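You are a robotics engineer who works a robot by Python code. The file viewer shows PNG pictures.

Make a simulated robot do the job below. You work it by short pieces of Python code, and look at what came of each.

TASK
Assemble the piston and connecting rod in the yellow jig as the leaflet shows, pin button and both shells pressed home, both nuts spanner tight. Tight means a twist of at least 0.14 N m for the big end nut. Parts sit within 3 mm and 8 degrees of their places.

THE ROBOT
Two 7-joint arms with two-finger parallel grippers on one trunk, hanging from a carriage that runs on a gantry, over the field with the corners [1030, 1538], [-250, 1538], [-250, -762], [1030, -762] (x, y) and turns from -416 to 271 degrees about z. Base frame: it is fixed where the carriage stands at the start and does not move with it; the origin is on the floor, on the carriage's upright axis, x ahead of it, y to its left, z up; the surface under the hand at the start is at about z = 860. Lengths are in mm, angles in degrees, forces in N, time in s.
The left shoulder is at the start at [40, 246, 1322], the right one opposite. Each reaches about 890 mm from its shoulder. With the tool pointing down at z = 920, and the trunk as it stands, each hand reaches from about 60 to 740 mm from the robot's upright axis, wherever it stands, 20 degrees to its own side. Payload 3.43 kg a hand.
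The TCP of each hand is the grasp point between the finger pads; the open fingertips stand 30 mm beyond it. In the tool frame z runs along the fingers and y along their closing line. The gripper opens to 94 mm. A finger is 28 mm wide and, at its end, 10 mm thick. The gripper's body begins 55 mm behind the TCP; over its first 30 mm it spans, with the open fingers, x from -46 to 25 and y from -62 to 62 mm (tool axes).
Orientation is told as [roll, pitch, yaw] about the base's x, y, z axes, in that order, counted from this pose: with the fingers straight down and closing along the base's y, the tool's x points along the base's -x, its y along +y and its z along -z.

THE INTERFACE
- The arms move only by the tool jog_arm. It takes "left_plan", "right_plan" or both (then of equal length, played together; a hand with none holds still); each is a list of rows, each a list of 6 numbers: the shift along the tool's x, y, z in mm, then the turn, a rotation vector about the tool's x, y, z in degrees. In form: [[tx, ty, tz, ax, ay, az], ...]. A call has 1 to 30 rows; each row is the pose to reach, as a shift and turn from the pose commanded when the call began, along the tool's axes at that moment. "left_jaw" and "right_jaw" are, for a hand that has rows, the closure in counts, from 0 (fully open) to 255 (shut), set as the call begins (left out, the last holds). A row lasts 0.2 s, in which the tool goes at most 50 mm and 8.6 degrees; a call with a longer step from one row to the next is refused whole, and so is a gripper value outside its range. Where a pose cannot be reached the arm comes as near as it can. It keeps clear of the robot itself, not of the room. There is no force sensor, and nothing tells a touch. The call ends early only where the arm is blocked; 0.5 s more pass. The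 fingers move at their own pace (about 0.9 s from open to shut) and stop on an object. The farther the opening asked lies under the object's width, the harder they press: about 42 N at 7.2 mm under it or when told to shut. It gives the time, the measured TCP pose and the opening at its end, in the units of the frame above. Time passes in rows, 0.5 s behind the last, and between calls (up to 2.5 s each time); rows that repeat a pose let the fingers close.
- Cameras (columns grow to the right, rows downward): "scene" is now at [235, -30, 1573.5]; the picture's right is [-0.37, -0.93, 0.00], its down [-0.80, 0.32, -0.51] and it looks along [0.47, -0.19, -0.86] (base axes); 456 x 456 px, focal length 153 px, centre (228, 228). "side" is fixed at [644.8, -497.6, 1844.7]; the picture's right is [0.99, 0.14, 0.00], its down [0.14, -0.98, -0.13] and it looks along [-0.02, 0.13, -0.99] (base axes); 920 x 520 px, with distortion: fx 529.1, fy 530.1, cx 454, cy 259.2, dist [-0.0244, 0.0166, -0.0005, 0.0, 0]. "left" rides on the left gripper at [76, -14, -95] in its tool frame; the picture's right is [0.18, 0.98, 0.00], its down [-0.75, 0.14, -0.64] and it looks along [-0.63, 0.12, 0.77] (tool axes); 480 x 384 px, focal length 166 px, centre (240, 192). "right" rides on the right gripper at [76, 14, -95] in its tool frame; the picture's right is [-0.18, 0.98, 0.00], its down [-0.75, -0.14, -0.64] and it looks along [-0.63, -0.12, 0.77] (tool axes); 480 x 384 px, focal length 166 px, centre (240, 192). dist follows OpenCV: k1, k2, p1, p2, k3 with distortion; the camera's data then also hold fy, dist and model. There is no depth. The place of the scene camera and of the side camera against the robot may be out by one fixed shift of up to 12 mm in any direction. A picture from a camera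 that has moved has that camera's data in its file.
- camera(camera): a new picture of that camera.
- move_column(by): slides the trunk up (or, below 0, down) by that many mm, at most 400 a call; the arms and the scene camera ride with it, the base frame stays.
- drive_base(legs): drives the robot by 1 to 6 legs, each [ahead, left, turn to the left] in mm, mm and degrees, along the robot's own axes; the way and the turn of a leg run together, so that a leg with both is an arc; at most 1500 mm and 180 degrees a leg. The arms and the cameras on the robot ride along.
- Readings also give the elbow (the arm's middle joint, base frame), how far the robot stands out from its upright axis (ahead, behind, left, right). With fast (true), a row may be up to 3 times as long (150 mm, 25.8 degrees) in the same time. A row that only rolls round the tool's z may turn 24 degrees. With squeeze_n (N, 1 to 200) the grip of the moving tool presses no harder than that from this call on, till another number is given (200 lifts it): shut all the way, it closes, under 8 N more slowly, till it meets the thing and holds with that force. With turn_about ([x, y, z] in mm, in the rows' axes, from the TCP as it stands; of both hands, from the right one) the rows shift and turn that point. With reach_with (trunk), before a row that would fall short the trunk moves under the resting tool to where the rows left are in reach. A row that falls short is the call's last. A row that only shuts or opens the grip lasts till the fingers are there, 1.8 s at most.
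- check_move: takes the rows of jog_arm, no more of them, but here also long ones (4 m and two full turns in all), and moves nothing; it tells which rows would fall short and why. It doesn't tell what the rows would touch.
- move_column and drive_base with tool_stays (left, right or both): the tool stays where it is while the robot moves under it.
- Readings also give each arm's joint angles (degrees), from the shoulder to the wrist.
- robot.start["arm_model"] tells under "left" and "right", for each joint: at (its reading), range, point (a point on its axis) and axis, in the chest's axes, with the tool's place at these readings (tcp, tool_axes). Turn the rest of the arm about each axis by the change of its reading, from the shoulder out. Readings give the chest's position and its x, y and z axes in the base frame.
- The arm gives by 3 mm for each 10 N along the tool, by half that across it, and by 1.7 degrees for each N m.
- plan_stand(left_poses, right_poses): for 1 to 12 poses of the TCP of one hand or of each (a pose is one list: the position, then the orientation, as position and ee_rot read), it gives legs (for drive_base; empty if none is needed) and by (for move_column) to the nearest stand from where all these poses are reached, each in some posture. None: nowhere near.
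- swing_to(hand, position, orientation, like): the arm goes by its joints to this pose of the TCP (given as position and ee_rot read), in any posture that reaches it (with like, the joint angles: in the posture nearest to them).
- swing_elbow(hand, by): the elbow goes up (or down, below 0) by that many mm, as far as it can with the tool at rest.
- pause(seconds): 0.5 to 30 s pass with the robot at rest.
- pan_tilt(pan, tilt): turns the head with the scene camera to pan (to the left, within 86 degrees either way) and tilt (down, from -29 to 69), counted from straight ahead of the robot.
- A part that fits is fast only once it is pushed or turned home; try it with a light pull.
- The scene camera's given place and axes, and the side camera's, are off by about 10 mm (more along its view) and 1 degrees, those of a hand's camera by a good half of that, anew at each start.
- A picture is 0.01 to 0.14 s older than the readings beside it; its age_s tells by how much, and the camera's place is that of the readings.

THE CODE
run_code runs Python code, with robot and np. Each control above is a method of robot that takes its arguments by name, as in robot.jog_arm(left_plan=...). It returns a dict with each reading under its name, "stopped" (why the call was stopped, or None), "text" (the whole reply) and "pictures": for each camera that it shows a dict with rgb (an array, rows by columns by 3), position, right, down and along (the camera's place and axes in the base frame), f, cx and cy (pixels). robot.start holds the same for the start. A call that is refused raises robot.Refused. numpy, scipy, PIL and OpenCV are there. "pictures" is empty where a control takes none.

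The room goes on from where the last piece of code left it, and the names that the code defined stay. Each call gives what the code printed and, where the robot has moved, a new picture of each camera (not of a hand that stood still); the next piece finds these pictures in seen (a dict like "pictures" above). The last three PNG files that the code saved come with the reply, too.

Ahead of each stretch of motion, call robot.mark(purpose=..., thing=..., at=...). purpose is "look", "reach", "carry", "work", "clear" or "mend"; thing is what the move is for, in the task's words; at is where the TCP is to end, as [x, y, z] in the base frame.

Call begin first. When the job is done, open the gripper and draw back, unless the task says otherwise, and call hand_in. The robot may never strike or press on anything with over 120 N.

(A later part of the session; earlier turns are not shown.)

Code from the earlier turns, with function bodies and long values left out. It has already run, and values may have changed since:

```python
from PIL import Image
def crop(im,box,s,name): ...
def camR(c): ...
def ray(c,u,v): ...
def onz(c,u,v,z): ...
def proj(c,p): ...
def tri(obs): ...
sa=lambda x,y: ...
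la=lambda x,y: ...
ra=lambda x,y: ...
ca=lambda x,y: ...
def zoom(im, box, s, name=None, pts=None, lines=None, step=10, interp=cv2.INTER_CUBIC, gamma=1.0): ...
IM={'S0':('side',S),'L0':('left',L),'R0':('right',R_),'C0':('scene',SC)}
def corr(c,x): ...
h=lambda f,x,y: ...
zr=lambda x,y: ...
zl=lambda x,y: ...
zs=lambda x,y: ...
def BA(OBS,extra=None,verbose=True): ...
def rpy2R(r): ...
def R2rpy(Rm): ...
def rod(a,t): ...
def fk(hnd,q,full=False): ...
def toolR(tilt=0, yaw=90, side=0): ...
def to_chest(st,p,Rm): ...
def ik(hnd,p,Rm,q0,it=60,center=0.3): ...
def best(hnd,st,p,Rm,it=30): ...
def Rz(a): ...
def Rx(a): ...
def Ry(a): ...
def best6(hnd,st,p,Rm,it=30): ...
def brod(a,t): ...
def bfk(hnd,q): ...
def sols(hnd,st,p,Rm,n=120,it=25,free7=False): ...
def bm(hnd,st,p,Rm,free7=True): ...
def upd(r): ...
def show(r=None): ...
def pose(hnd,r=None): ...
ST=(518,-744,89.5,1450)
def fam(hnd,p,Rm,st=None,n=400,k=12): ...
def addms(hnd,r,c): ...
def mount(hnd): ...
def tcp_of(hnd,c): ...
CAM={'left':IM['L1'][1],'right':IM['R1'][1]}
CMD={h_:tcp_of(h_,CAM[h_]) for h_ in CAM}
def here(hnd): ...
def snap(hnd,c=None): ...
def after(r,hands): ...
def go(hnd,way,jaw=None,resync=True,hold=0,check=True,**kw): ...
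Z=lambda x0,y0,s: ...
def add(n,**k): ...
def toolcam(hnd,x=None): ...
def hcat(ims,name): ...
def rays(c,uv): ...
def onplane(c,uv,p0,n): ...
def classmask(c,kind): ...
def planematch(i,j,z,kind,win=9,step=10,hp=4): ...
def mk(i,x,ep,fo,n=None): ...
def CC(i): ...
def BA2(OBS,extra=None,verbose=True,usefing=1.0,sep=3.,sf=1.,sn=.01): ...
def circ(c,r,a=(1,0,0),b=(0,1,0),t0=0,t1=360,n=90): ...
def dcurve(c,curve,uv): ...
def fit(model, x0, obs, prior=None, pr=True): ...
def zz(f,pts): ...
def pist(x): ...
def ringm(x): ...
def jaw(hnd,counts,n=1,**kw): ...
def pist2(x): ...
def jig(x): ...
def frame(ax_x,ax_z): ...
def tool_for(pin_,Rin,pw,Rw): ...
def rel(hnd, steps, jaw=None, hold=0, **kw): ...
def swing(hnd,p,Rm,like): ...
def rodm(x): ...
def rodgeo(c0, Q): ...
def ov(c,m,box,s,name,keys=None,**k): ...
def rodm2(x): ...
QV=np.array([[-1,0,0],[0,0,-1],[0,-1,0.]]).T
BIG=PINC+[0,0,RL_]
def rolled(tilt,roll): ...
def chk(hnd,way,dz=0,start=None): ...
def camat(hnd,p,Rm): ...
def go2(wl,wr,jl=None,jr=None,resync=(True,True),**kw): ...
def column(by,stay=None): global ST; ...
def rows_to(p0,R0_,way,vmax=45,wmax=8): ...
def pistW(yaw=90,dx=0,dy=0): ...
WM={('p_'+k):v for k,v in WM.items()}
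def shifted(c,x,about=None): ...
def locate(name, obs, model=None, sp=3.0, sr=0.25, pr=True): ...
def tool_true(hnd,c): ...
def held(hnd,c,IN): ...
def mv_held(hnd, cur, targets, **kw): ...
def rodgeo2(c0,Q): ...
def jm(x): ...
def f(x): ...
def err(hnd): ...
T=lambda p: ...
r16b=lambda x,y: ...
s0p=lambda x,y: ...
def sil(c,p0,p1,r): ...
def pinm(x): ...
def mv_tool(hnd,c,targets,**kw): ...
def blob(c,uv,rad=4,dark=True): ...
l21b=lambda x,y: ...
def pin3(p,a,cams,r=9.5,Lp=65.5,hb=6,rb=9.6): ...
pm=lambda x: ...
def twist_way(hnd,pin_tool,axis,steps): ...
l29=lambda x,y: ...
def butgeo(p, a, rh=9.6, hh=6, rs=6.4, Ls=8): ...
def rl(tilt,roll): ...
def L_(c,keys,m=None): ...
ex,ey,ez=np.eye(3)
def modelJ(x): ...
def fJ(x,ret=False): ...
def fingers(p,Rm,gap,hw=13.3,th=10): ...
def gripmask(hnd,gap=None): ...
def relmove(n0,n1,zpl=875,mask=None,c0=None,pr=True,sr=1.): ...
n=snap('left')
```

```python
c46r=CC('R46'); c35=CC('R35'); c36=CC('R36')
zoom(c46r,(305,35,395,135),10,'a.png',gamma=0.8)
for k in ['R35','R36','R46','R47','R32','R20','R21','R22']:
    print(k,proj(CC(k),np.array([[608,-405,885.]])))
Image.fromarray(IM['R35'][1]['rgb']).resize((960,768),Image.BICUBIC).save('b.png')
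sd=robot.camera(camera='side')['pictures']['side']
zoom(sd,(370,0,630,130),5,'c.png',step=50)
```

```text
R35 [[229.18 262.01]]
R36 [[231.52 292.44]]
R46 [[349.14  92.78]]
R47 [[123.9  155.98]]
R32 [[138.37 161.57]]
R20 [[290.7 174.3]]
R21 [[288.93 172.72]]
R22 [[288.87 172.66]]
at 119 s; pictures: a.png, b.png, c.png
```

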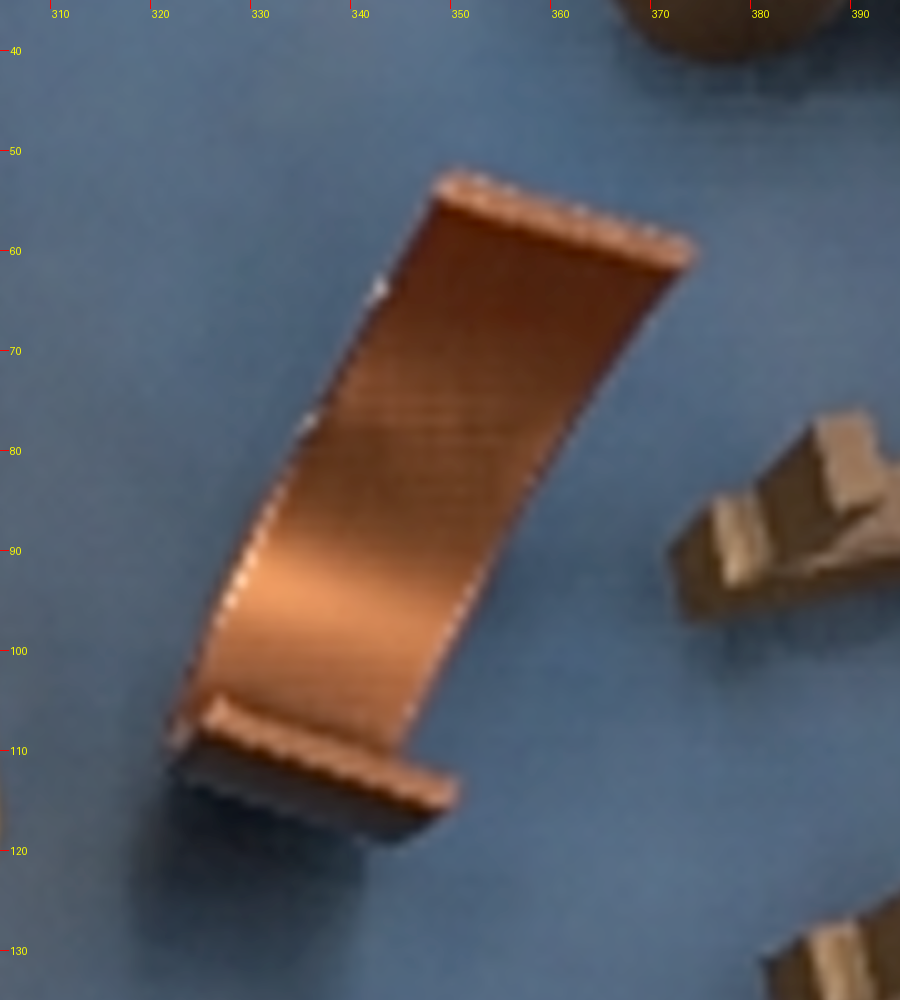

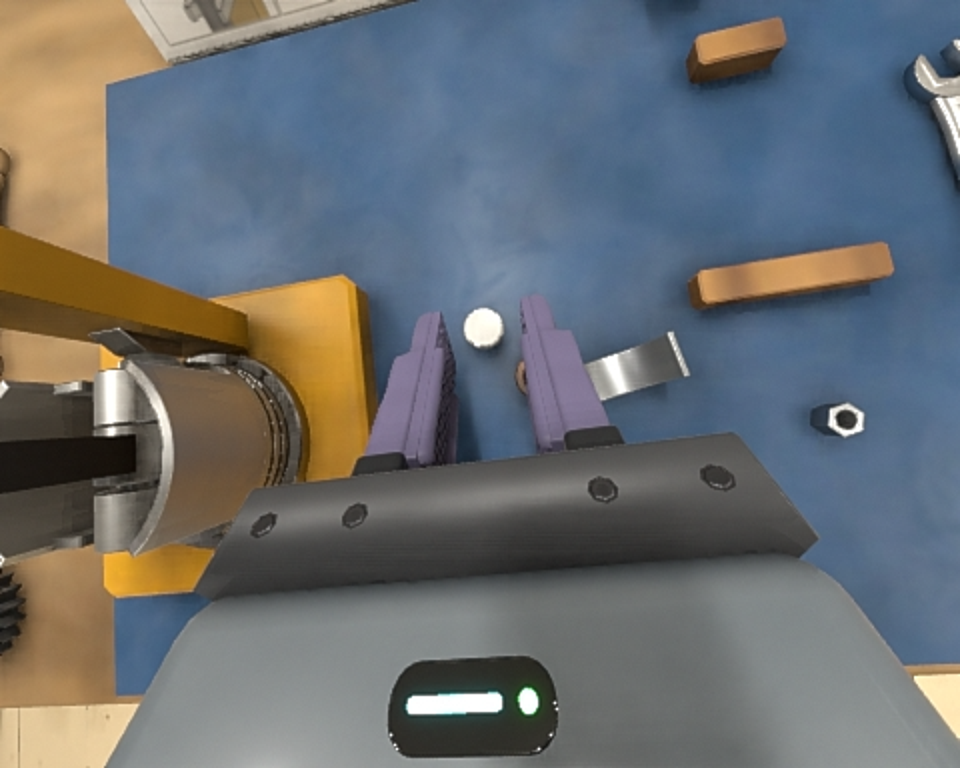

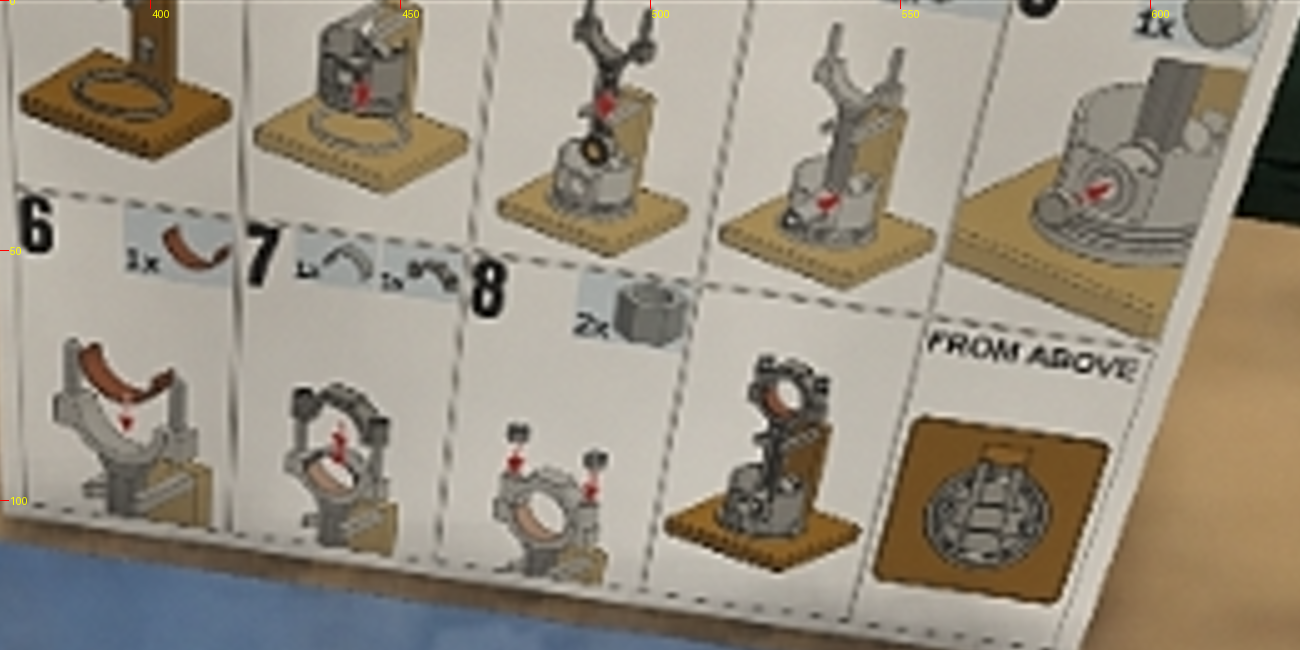

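```python
A=zoom(c46r,(120,0,320,230),4.5,'a.png',gamma=0.8,lines=L_(c46r,['p_ringo','p_rim','p_fo'])+[proj(c46r,np.array([WM['matBL'].ravel(),WM['matFL'].ravel(),WM['matFR'].ravel()]))])
zoom(CC('R57'),(70,120,160,205),10,'b.png',gamma=0.7)
zoom(c46r,(360,0,480,150),6.5,'c.png',gamma=0.8,pts=proj(c46r,np.atleast_2d(WM['ring'])))
```

```text
at 119 s; pictures: a.png, b.png, c.png
```

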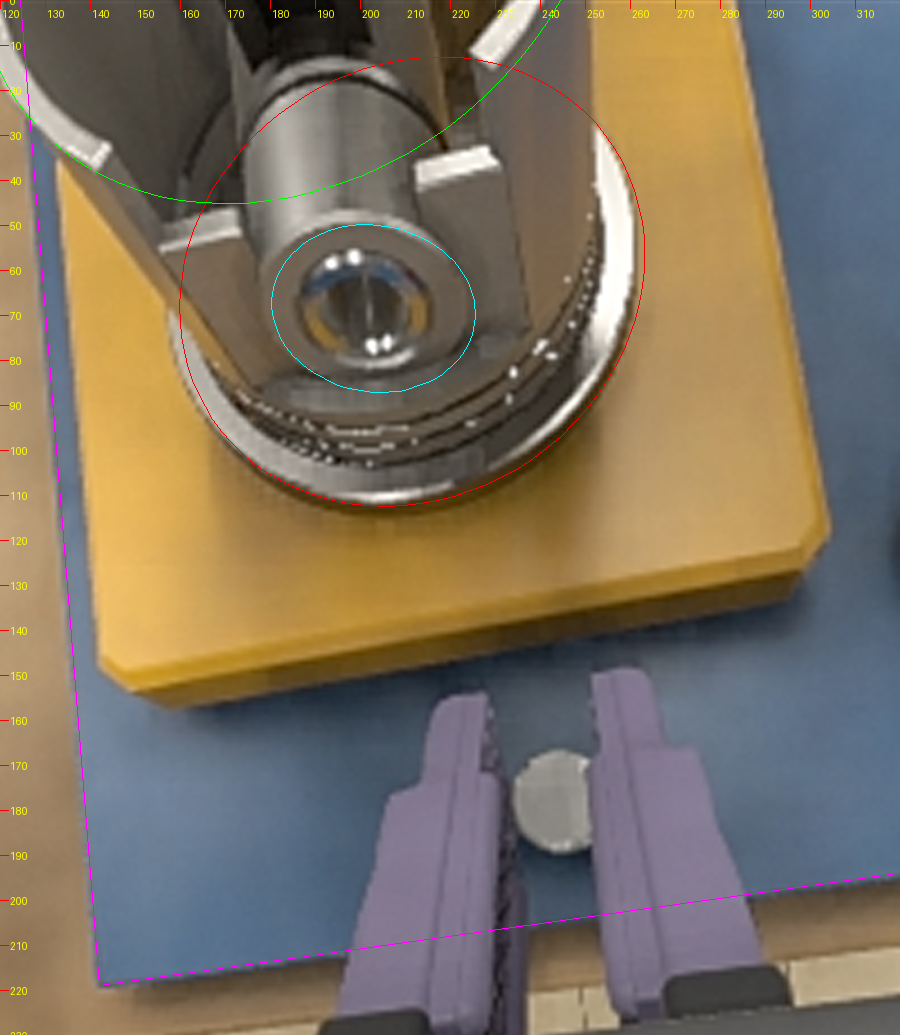

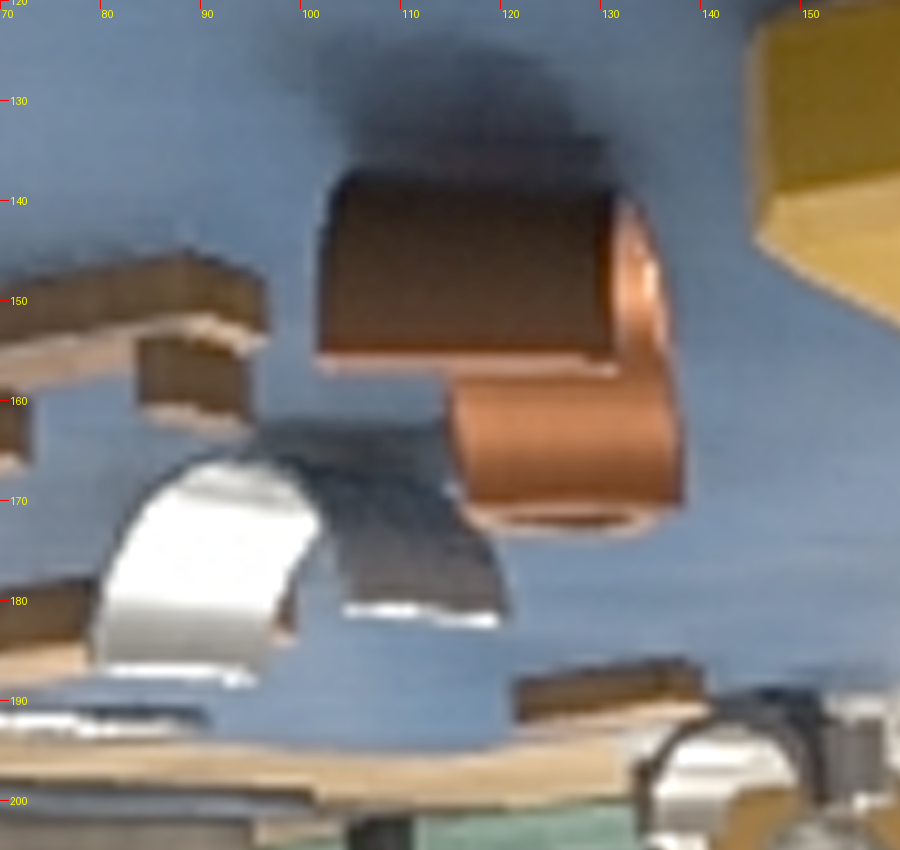

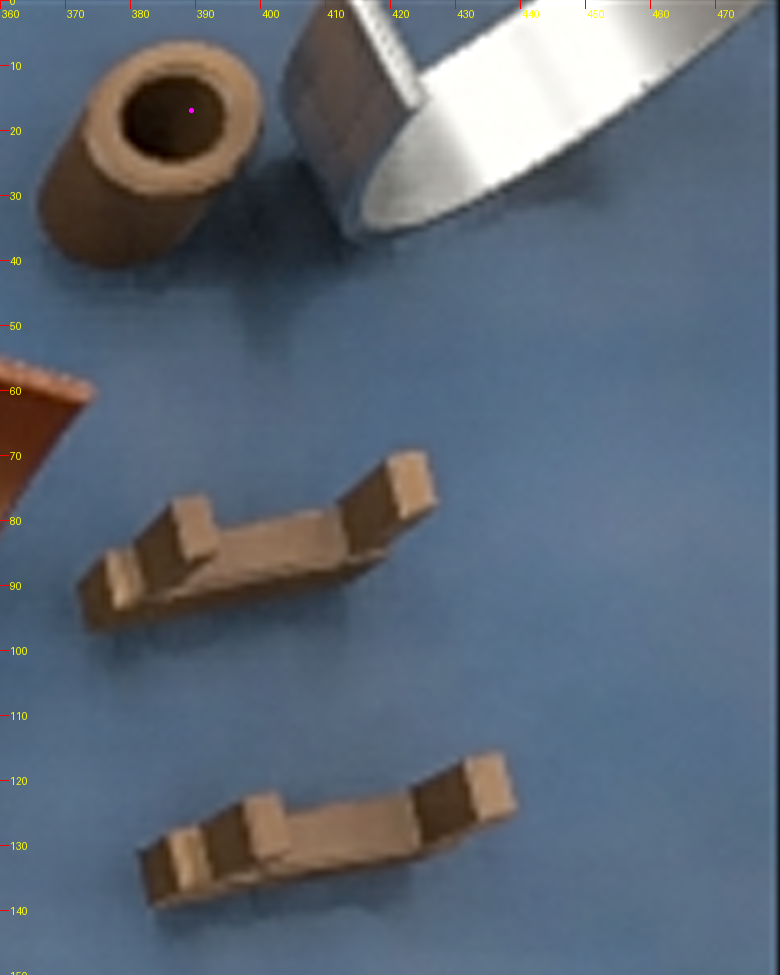

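```python
za=Z(120,0,4.5); zc=Z(360,0,6.5)
WM['matL']=np.array([WM['matBL'].ravel(),WM['matFL'].ravel()]); WM['matF']=np.array([WM['matFL'].ravel(),WM['matFR'].ravel()])
c46l=locate('R46',[('matFL',[za(99,986)]),('matF',zz(za,[(300,956),(880,876)])),('p_ringo',zz(za,[(636,250),(170,320),(400,503),(560,437),(230,445)])),('ring',[zc(173,118)]),('p_fo',zz(za,[(262,295),(360,213),(465,300)]))])
def shellgeo(c0,Q,Ro=26.,t=2.5,w=19.):
    # Q columns: chord direction, axis, up (toward the open side); c0 on the axis, mid width
    b,a,u=Q.T; th=np.linspace(0,np.pi,40); o={}
    for sg,nm in((1,'p'),(-1,'m')):
        for rr,rn in((Ro,'o'),(Ro-t,'i')):
            o[nm+rn]=c0+sg*w/2*a+rr*(np.cos(th)[:,None]*b-np.sin(th)[:,None]*u)
    for sg,nm in((1,'A'),(-1,'B')):
        for rr,rn in((Ro,'o'),(Ro-t,'i')):
            o[nm+rn]=np.array([c0+sg*rr*b+w/2*a,c0+sg*rr*b-w/2*a])
        o[nm+'p']=np.array([c0+sg*(Ro-t/2)*b+w/2*a]); o[nm+'m']=np.array([c0+sg*(Ro-t/2)*b-w/2*a])
    return o
def Qyr(yaw,rock,tilt=0): return rod(ez,np.radians(yaw))@rod(ey,np.radians(rock))@rod(ex,np.radians(tilt))
z1=Z(305,35,10); z2=Z(70,120,10)
c57=CC('R57'); c57l=shifted(c57,np.array([0.3,-2,-1.2,0,0,0]))
def mS(x): return shellgeo(np.array([x[0],x[1],869.2+x[4]]),Qyr(x[2],x[3]),x[4],x[5],x[6])
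obs=[(c46l,'Ap',[z1(440,183)]),(c46l,'Am',[z1(692,254)]),(c46l,'Bp',[z1(208,708)]),(c46l,'Bm',[z1(457,792)]),
     (c46l,'Ao',zz(z1,[(500,180),(640,220)])),(c46l,'Ai',zz(z1,[(480,212),(620,252)])),(c46l,'Bi',zz(z1,[(260,708),(400,756)])),(c46l,'Bo',zz(z1,[(250,742),(400,795)])),
     (c46l,'mi',zz(z1,[(600,385),(520,505),(460,615)])),(c46l,'pi',zz(z1,[(345,360),(280,490),(225,620)]))]
xs=fit(mS,[608,-405,58,0,26,2.5,19],obs,prior=lambda x:[(x[3])/2,(x[4]-25.8)/1])
sg_=mS(xs)
ov(c46l,sg_,(305,35,395,135),9,'a.png',gamma=.8); ov(c57l,sg_,(70,120,160,205),10,'b.png',gamma=.7)
```

```text
R46 shift [ 0.41 -0.74 -0.53  0.14 -0.41 -0.03] sd [0.53 0.69 0.5  0.26 0.18 0.1 ] rms [1.6, 0.27, 0.68, 0.13, 0.93]
x [ 605.9  -403.08   57.77   -0.14   24.99    2.96   19.51] sd [0.29 0.26 0.41 1.52 0.5  0.21 0.23] rms [0.24, 0.13, 0.25, 0.14, 0.06, 0.07, 0.09, 0.06, 0.14, 0.49]
at 119 s; pictures: a.png, b.png
```

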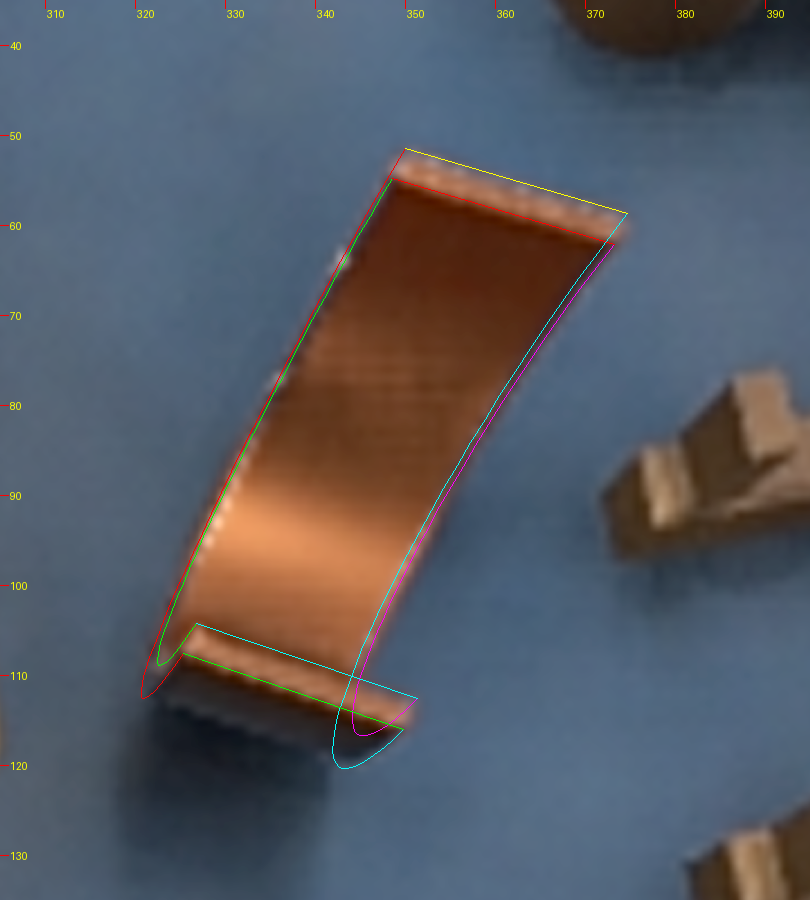

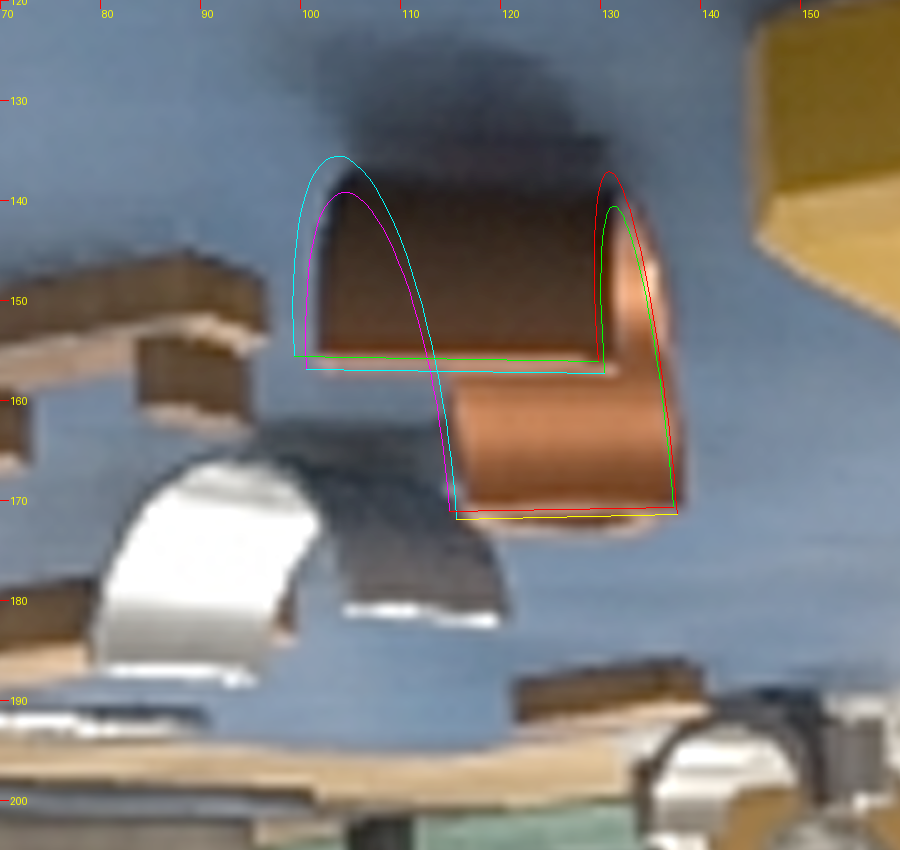

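```python
print(onz(c46l,371.5,90.5,869.2),onz(c46l,373.5,97,869.2))
print(ST)
SHc=np.array([605.9,-403.1,894.2]); Rp=toolR(0,57.8)
pa,Ra=CMD['right']
way=[(pa+[0,-25,10],Ra),(np.array([570,-440,960]),toolR(15,68)),(np.array([605.9,-403.1,940]),Rp),(np.array([605.9,-403.1,901]),Rp),(np.array([600,-403.1,1100]),toolR(0,30)),(np.array([560,-380,1140]),toolR(0,10)),(np.array([496,-356,1135]),toolR(0,0)),(np.array([496,-356,1060]),toolR(0,0))]
print(chk('right',way))
zoom(sd,(320,180,430,290),8,'a.png')
```

```text
[ 638.95 -397.89  869.2 ] [ 639.37 -404.41  869.2 ]
(518, -744, 89.5, 1550)
(9, 'every row is in reach')
at 119 s; pictures: scene, side, a.png
```

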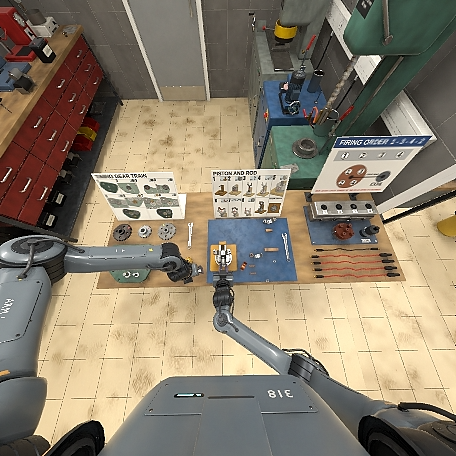

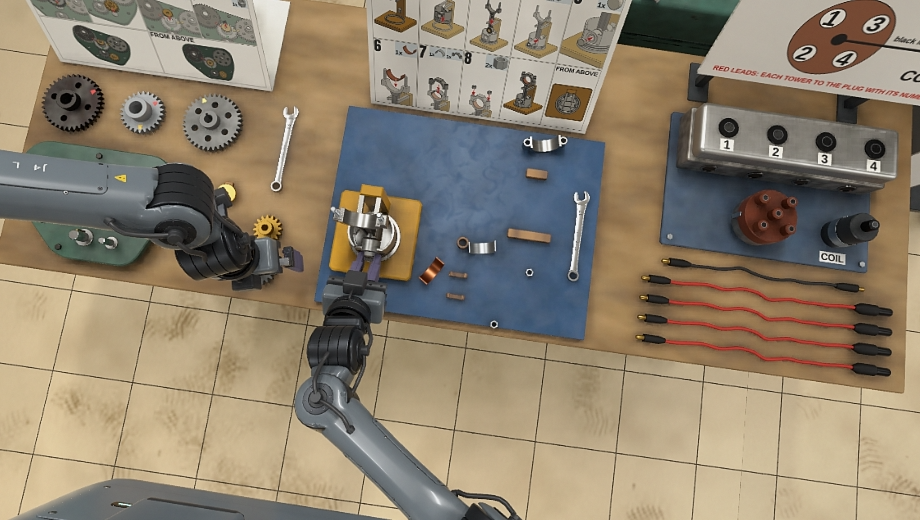

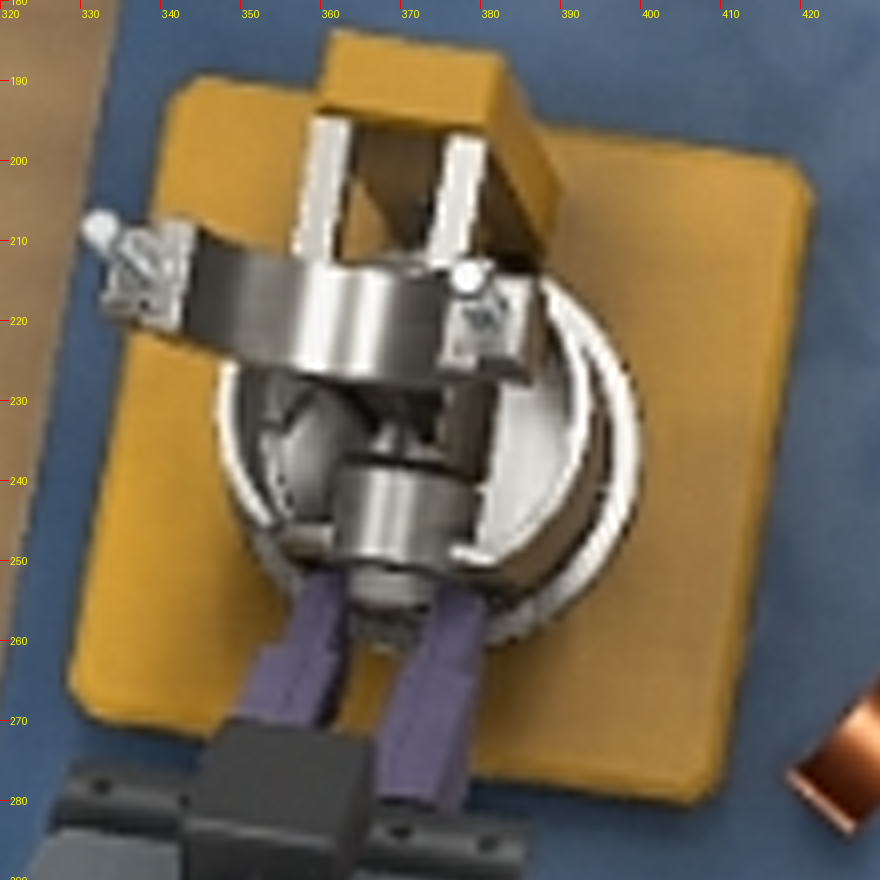

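```python
pa,Ra=CMD['right']
robot.mark(purpose='clear',thing='pin button',at=[495,-445,945])
r=go('right',[(pa,Ra),(pa,Ra),(pa+[0,-1,0],Ra),(pa+[0,-25,8],Ra,14)],jaw=176,resync=False)
robot.mark(purpose='reach',thing='copper shell',at=[606,-403,902])
r=go('right',[(np.array([585,-445,960]),toolR(15,68)),(np.array([605.9,-403.1,934]),Rp,25)],resync=False)
c=CC('R59'); ov(c,sg_,(190,120,300,230),8,'a.png',gamma=.8)
```

```text
R58 t 120.8 stop None tcp [ 494.47 -444.98  944.42] rpy [ -0.2  -44.9   90.02] err [-0.34  0.3   0.23] [-0.09 -0.19 -0.13] gap 29.4 q [-13.5, -0.6, -59.7, 78.7, 54.8, -25.4, 9.7]
R59 t 122.8 stop None tcp [ 605.41 -404.11  933.03] rpy [-0.41  0.07 57.71] err [-0.49 -1.01 -0.97] [-0.28 -0.3  -0.09] gap 29.4 q [-6.4, -9.8, -25.1, 82.3, 52.9, -75.3, 4.3]
at 123 s; pictures: scene, right, side, a.png
```

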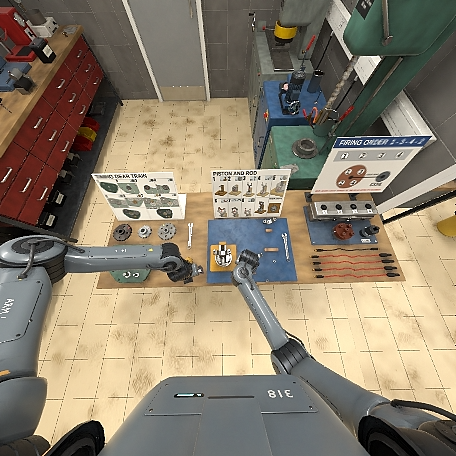

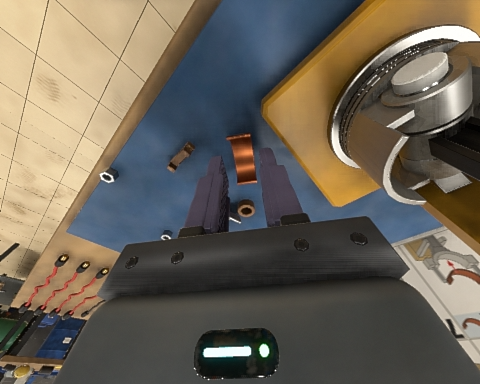

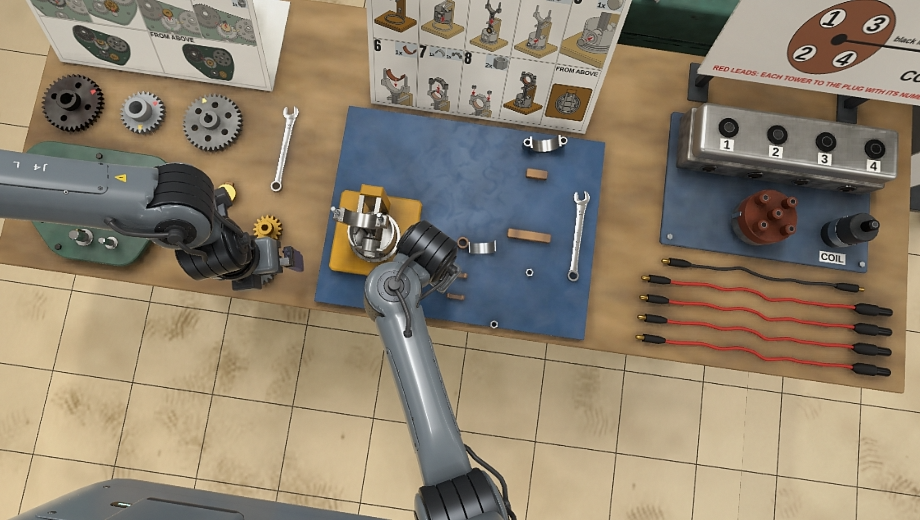

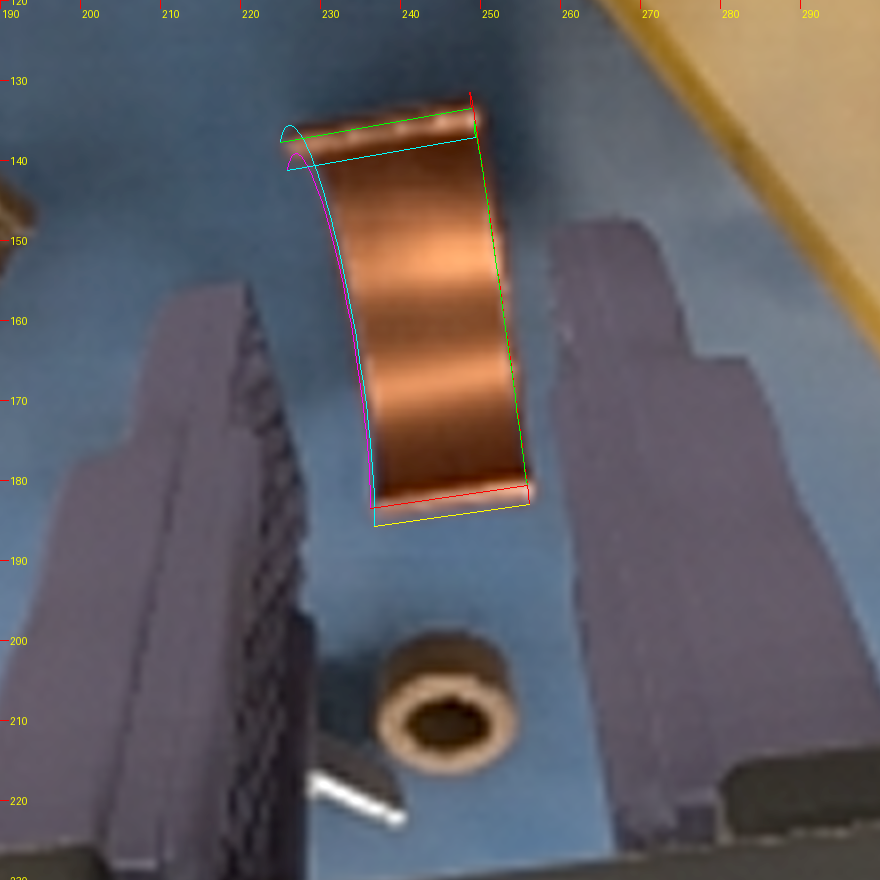

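```python
c=CC('R59')
WM['matR']=np.array([WM['matFR'].ravel(),WM['matBR'].ravel()])
zoom(c,(55,140,205,260),6,'a.png',gamma=.8,pts=[proj(c,np.atleast_2d(WM[k]))[0] for k in ['nut1','nut2','matFR']],lines=L_(c,['matF','matR']))
zoom(c,(310,10,480,210),5,'b.png',gamma=.8,lines=L_(c,['p_ringo','p_rim','p_fo']))
```

```text
at 123 s; pictures: a.png, b.png
```

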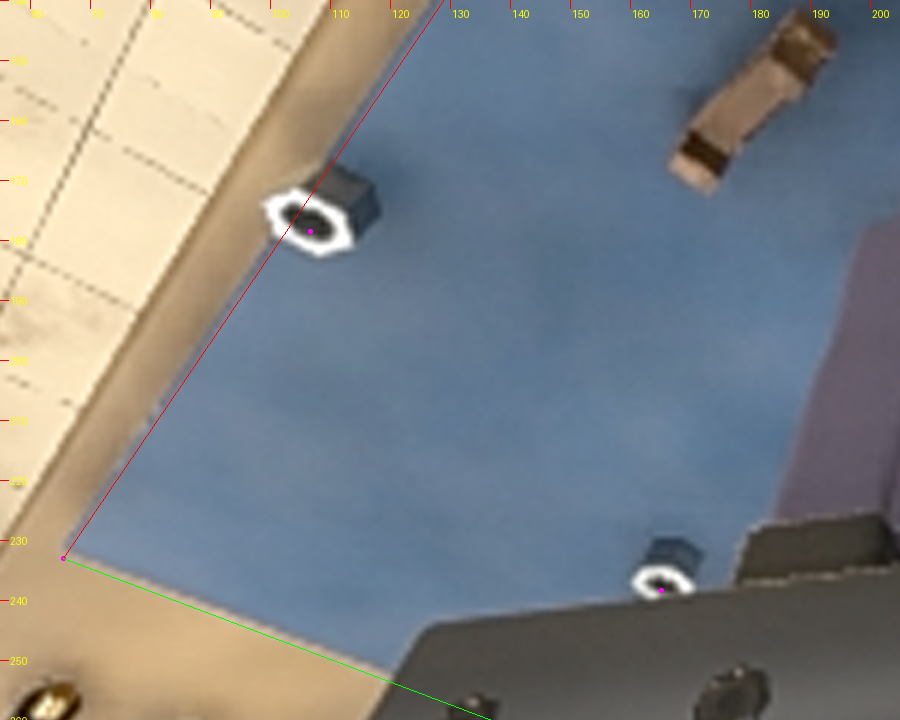

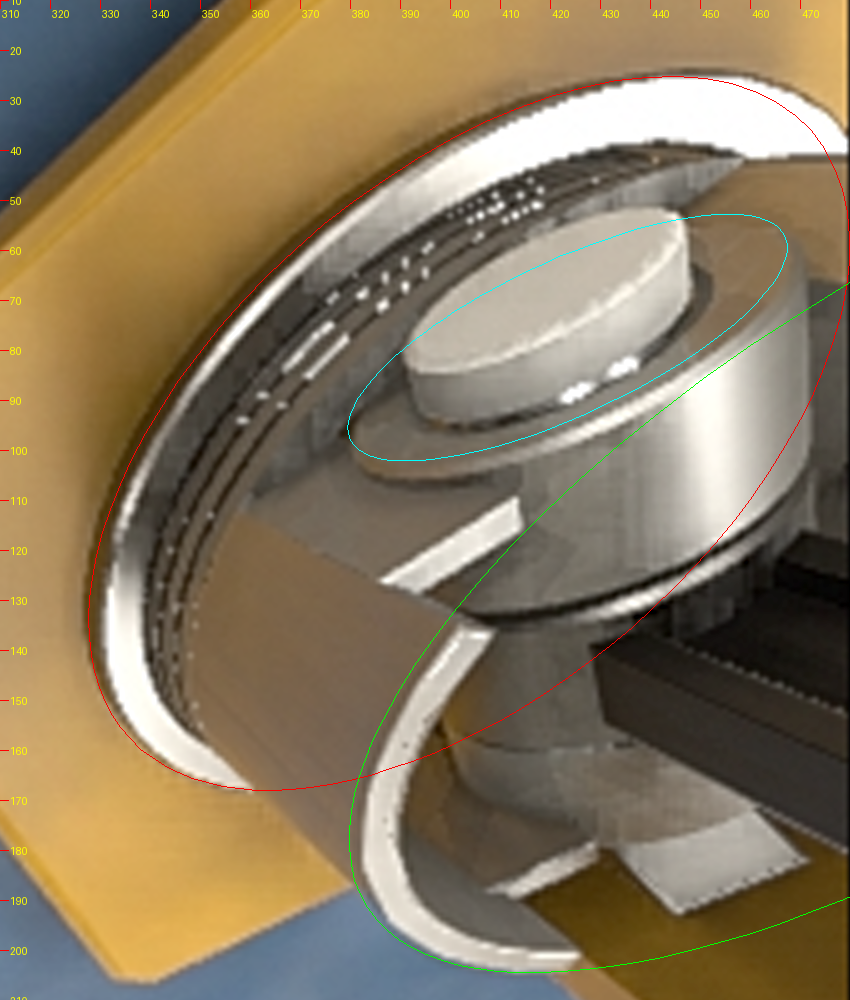

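```python
za=Z(55,140,6); zb=Z(310,10,5); zs=Z(190,120,8)
WM.update({'cu_'+k:v for k,v in sg_.items()})
c59=locate('R59',[('nut1',[za(308,223)]),('nut2',[za(660,585)]),('matFR',[za(63,549)]),('matF',zz(za,[(432,0),(200,345)])),('p_ringo',zz(zb,[(104,620),(215,350),(430,150),(680,75),(180,770)])),('p_rim',zz(zb,[(362,850),(400,720),(450,960)])),('ring',[zs(447,724)]),
  ('cu_Ap',[zs(533,491)]),('cu_Am',[zs(373,512)]),('cu_Bp',[zs(481,116)]),('cu_Bm',[zs(286,150)])])
pt,Rt=tool_true('right',c59); print(pt,R2rpy(Rt),CMD['right'][0])
print(tool_true('right',c46l)[0])
```

```text
R59 shift [ 0.6  -0.04 -1.06  0.1  -0.38  0.26] sd [0.34 0.51 0.32 0.19 0.11 0.08] rms [0.01, 0.03, 0.3, 0.41, 0.99, 0.3, 0.66, 0.05, 0.29, 0.07, 0.36]
[ 606.36 -403.78  932.39] [-0.67 -0.21 57.96] [ 605.9 -403.1  934. ]
[ 511.3  -474.93  908.43]
at 123 s; pictures: none, as the robot has not moved
```

```python
r=mv_tool('right',c59,[(np.array([605.9,-403.1,910]),Rp,23),(np.array([605.9,-403.1,902.3]),Rp,8)])
c60,d=relmove('R59','R60',c0=c59,mask=None) if 0 else (None,None)
r=jaw('right',255)
c=CC('R61'); ov(c,sg_,(190,110,300,220),8,'a.png',gamma=.8)
```

```text
R60 t 124.0 stop None tcp [ 605.03 -404.16  904.72] rpy [ 0.57  0.28 57.45] err [-0.42 -1.73  0.81] [-0.11 -0.06 -0.19] gap 29.4 q [-7.3, -8.1, -22.5, 79.4, 34.3, -72.6, 20.6]
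R61 t 124.8 stop None tcp [ 606.04 -402.61  906.65] rpy [ 0.54  0.17 57.37] err [ 0.59 -0.19  2.74] [-0.04 -0.13 -0.26] gap 19.6 q [-7.3, -8.1, -22.5, 79.6, 34.4, -72.7, 20.6]
at 125 s; pictures: scene, right, side, a.png
```

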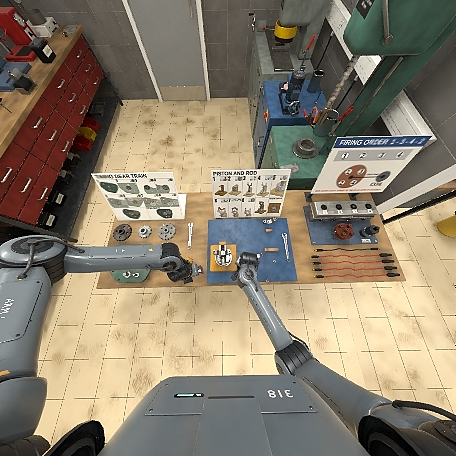

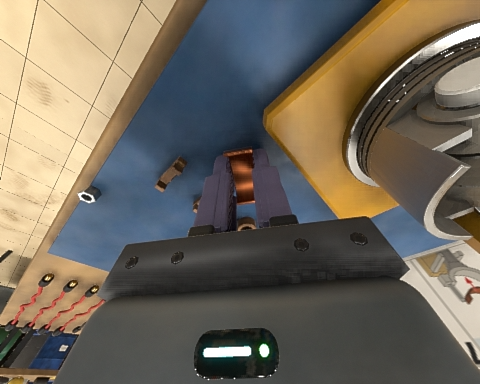

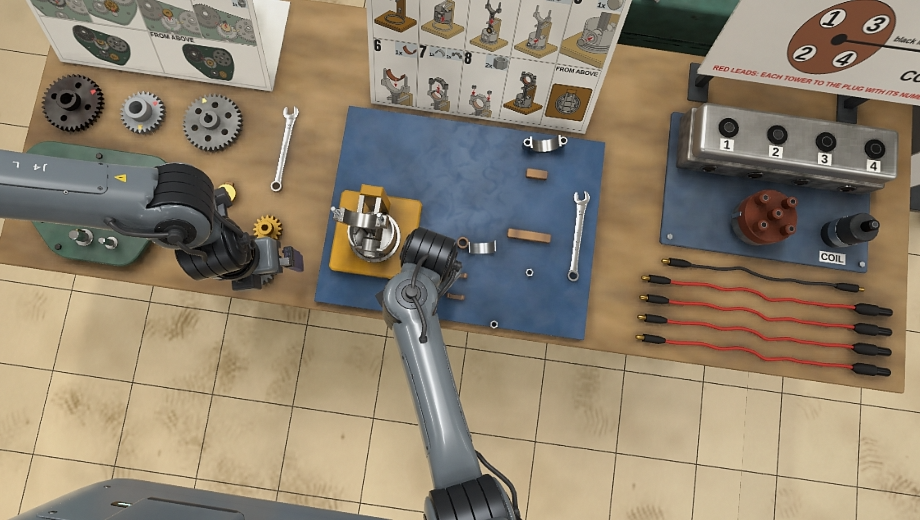

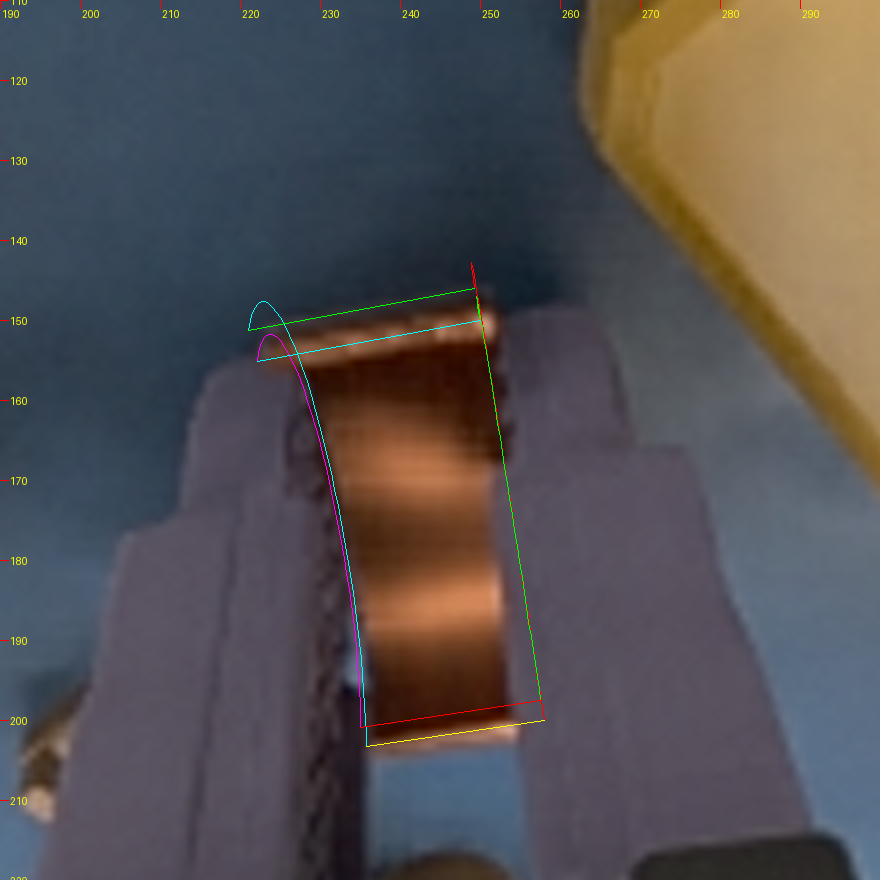

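```python
tcR=toolcam('right'); zs=Z(190,110,8)
Q0=toolR(0,0).T   # world->tool for the nominal grip
def mT(x): return shellgeo(np.array(x[:3]),Q0@Qyr(x[3],x[4]),25,2.7,19.8)
obs=[(tcR,'Bp',[zs(495,323)]),(tcR,'Bm',[zs(262,362)]),(tcR,'Bi',zz(zs,[(330,364),(460,342)])),(tcR,'Bo',zz(zs,[(330,338),(460,316)])),(tcR,'Ai',zz(zs,[(390,737),(500,722)])),(tcR,'Ao',zz(zs,[(390,756),(500,741)])),(tcR,'Am',[zs(368,750)])]
xt=fit(mT,[0,0,8,0,0],obs,prior=lambda x:[x[1]/.4,(x[2]-8.4)/.8,x[3]/.5,x[4]/2])
CU_IN=(xt[:3].copy(),Q0@Qyr(xt[3],xt[4]))
pa,Ra=CMD['right']
robot.mark(purpose='carry',thing='copper shell',at=[495,-355,1064])
r=go('right',[(pa+[0,0,25],Ra,25),(np.array([612,-405,1030]),toolR(0,45)),(np.array([600,-385,1125]),toolR(0,25)),(np.array([560,-365,1143]),toolR(0,10)),(np.array([495,-355,1138]),toolR(0,0),35),(np.array([495,-355,1128]),toolR(0,0),10)],resync=False)
zoom(CAM['right'],(180,70,320,230),6.5,'a.png',gamma=.8)
```

```text
x [ 0.47  0.63  9.42 -0.17  1.84] sd [0.71 0.2  1.07 0.31 0.83] rms [0.03, 0.17, 0.21, 0.28, 0.1, 0.03, 0.03]
R62 t 127.7 stop None tcp [ 494.27 -355.02 1126.3 ] rpy [ 0.07 -0.22 -0.12] err [-0.73 -0.02 -1.7 ] [ 0.07 -0.22 -0.12] gap 19.5 q [14.5, -1.3, -49.1, 98.1, 28.2, -111.1, 111.5]
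at 128 s; pictures: scene, right, side, a.png
```

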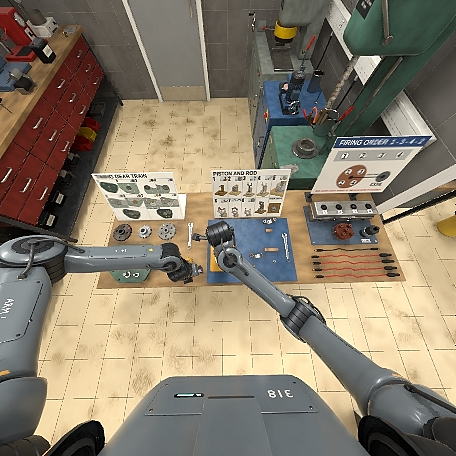

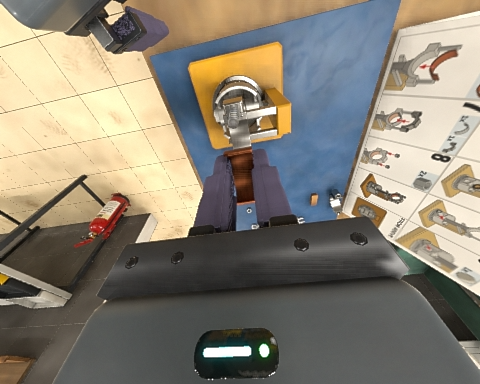

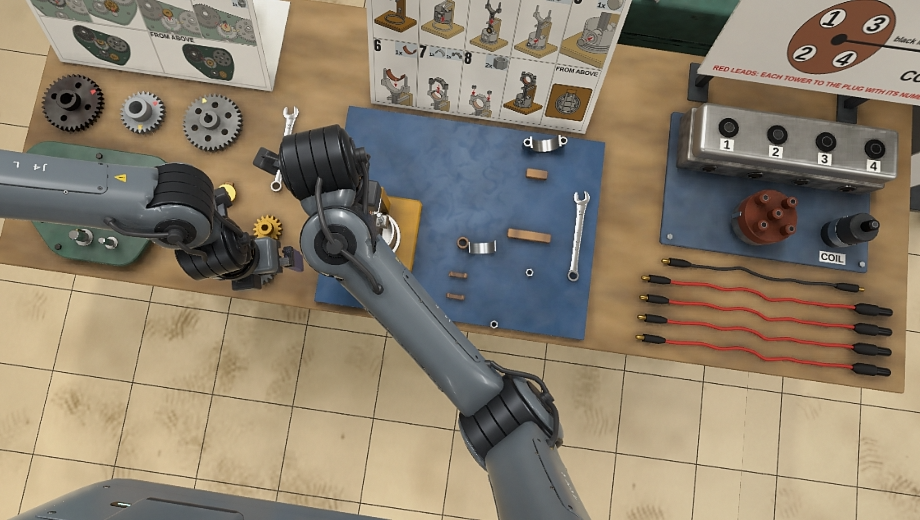

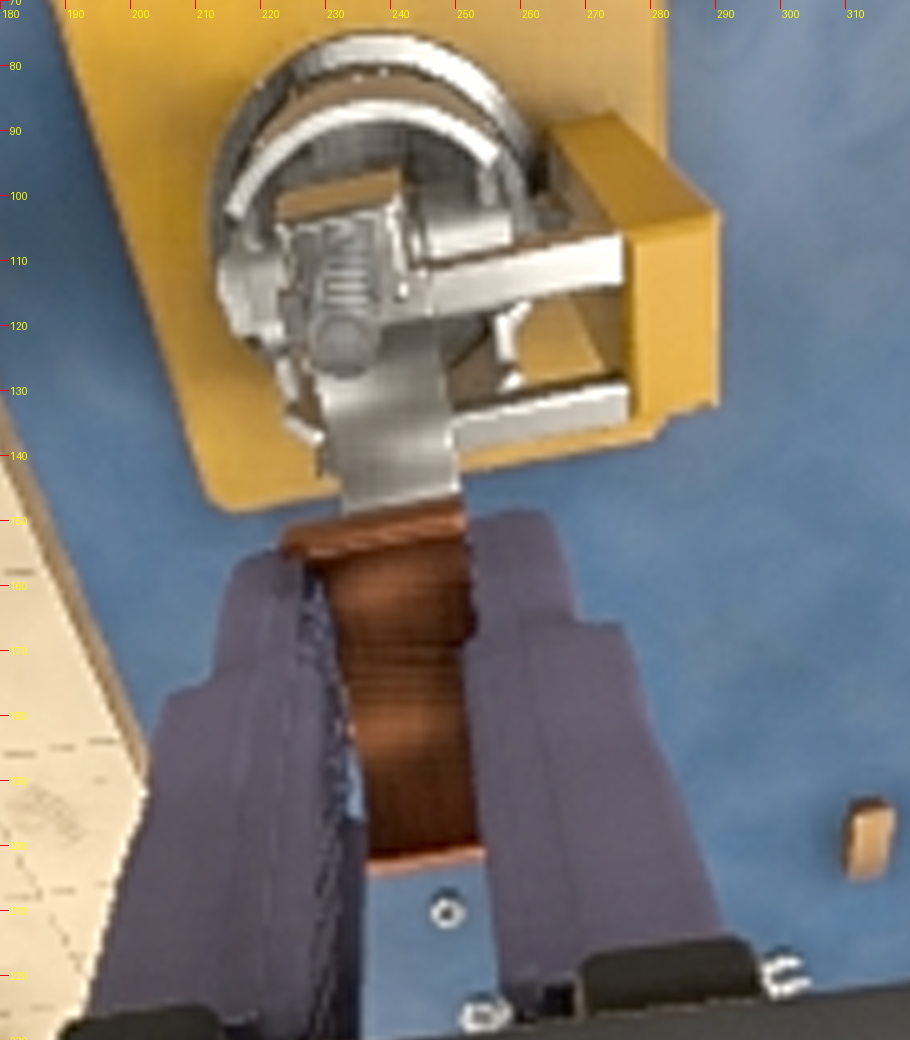

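```python
c=CC('R62')
print(QV, BIG)
kk=['postBL','postBR','postFL','postFR','matBL','matFL','nut2','capL','capR']
print({k:proj(c,np.atleast_2d(WM[k]))[0].round(1).tolist() for k in kk})
zoom(c,(205,70,295,160),11,'a.png',gamma=1.1,pts=[proj(c,np.atleast_2d(WM[k]))[0] for k in kk],lines=L_(c,['p_rim']))
zoom(c,(140,0,420,130),4,'b.png',gamma=.8,pts=[proj(c,np.atleast_2d(WM[k]))[0] for k in kk],lines=L_(c,['matL','matF']))
```

```text
[[-1.  0.  0.]
 [ 0.  0. -1.]
 [ 0. -1.  0.]] [ 496. -358. 1056.]
{'postBL': [291.3, 104.2], 'postBR': [291.2, 133.6], 'postFL': [276.9, 107.4], 'postFR': [277.1, 136.5], 'matBL': [403.0, -6.2], 'matFL': [150.1, 57.0], 'nut2': [249.4, 211.4], 'capL': [338.5, 197.1], 'capR': [338.8, 213.3]}
at 128 s; pictures: a.png, b.png
```

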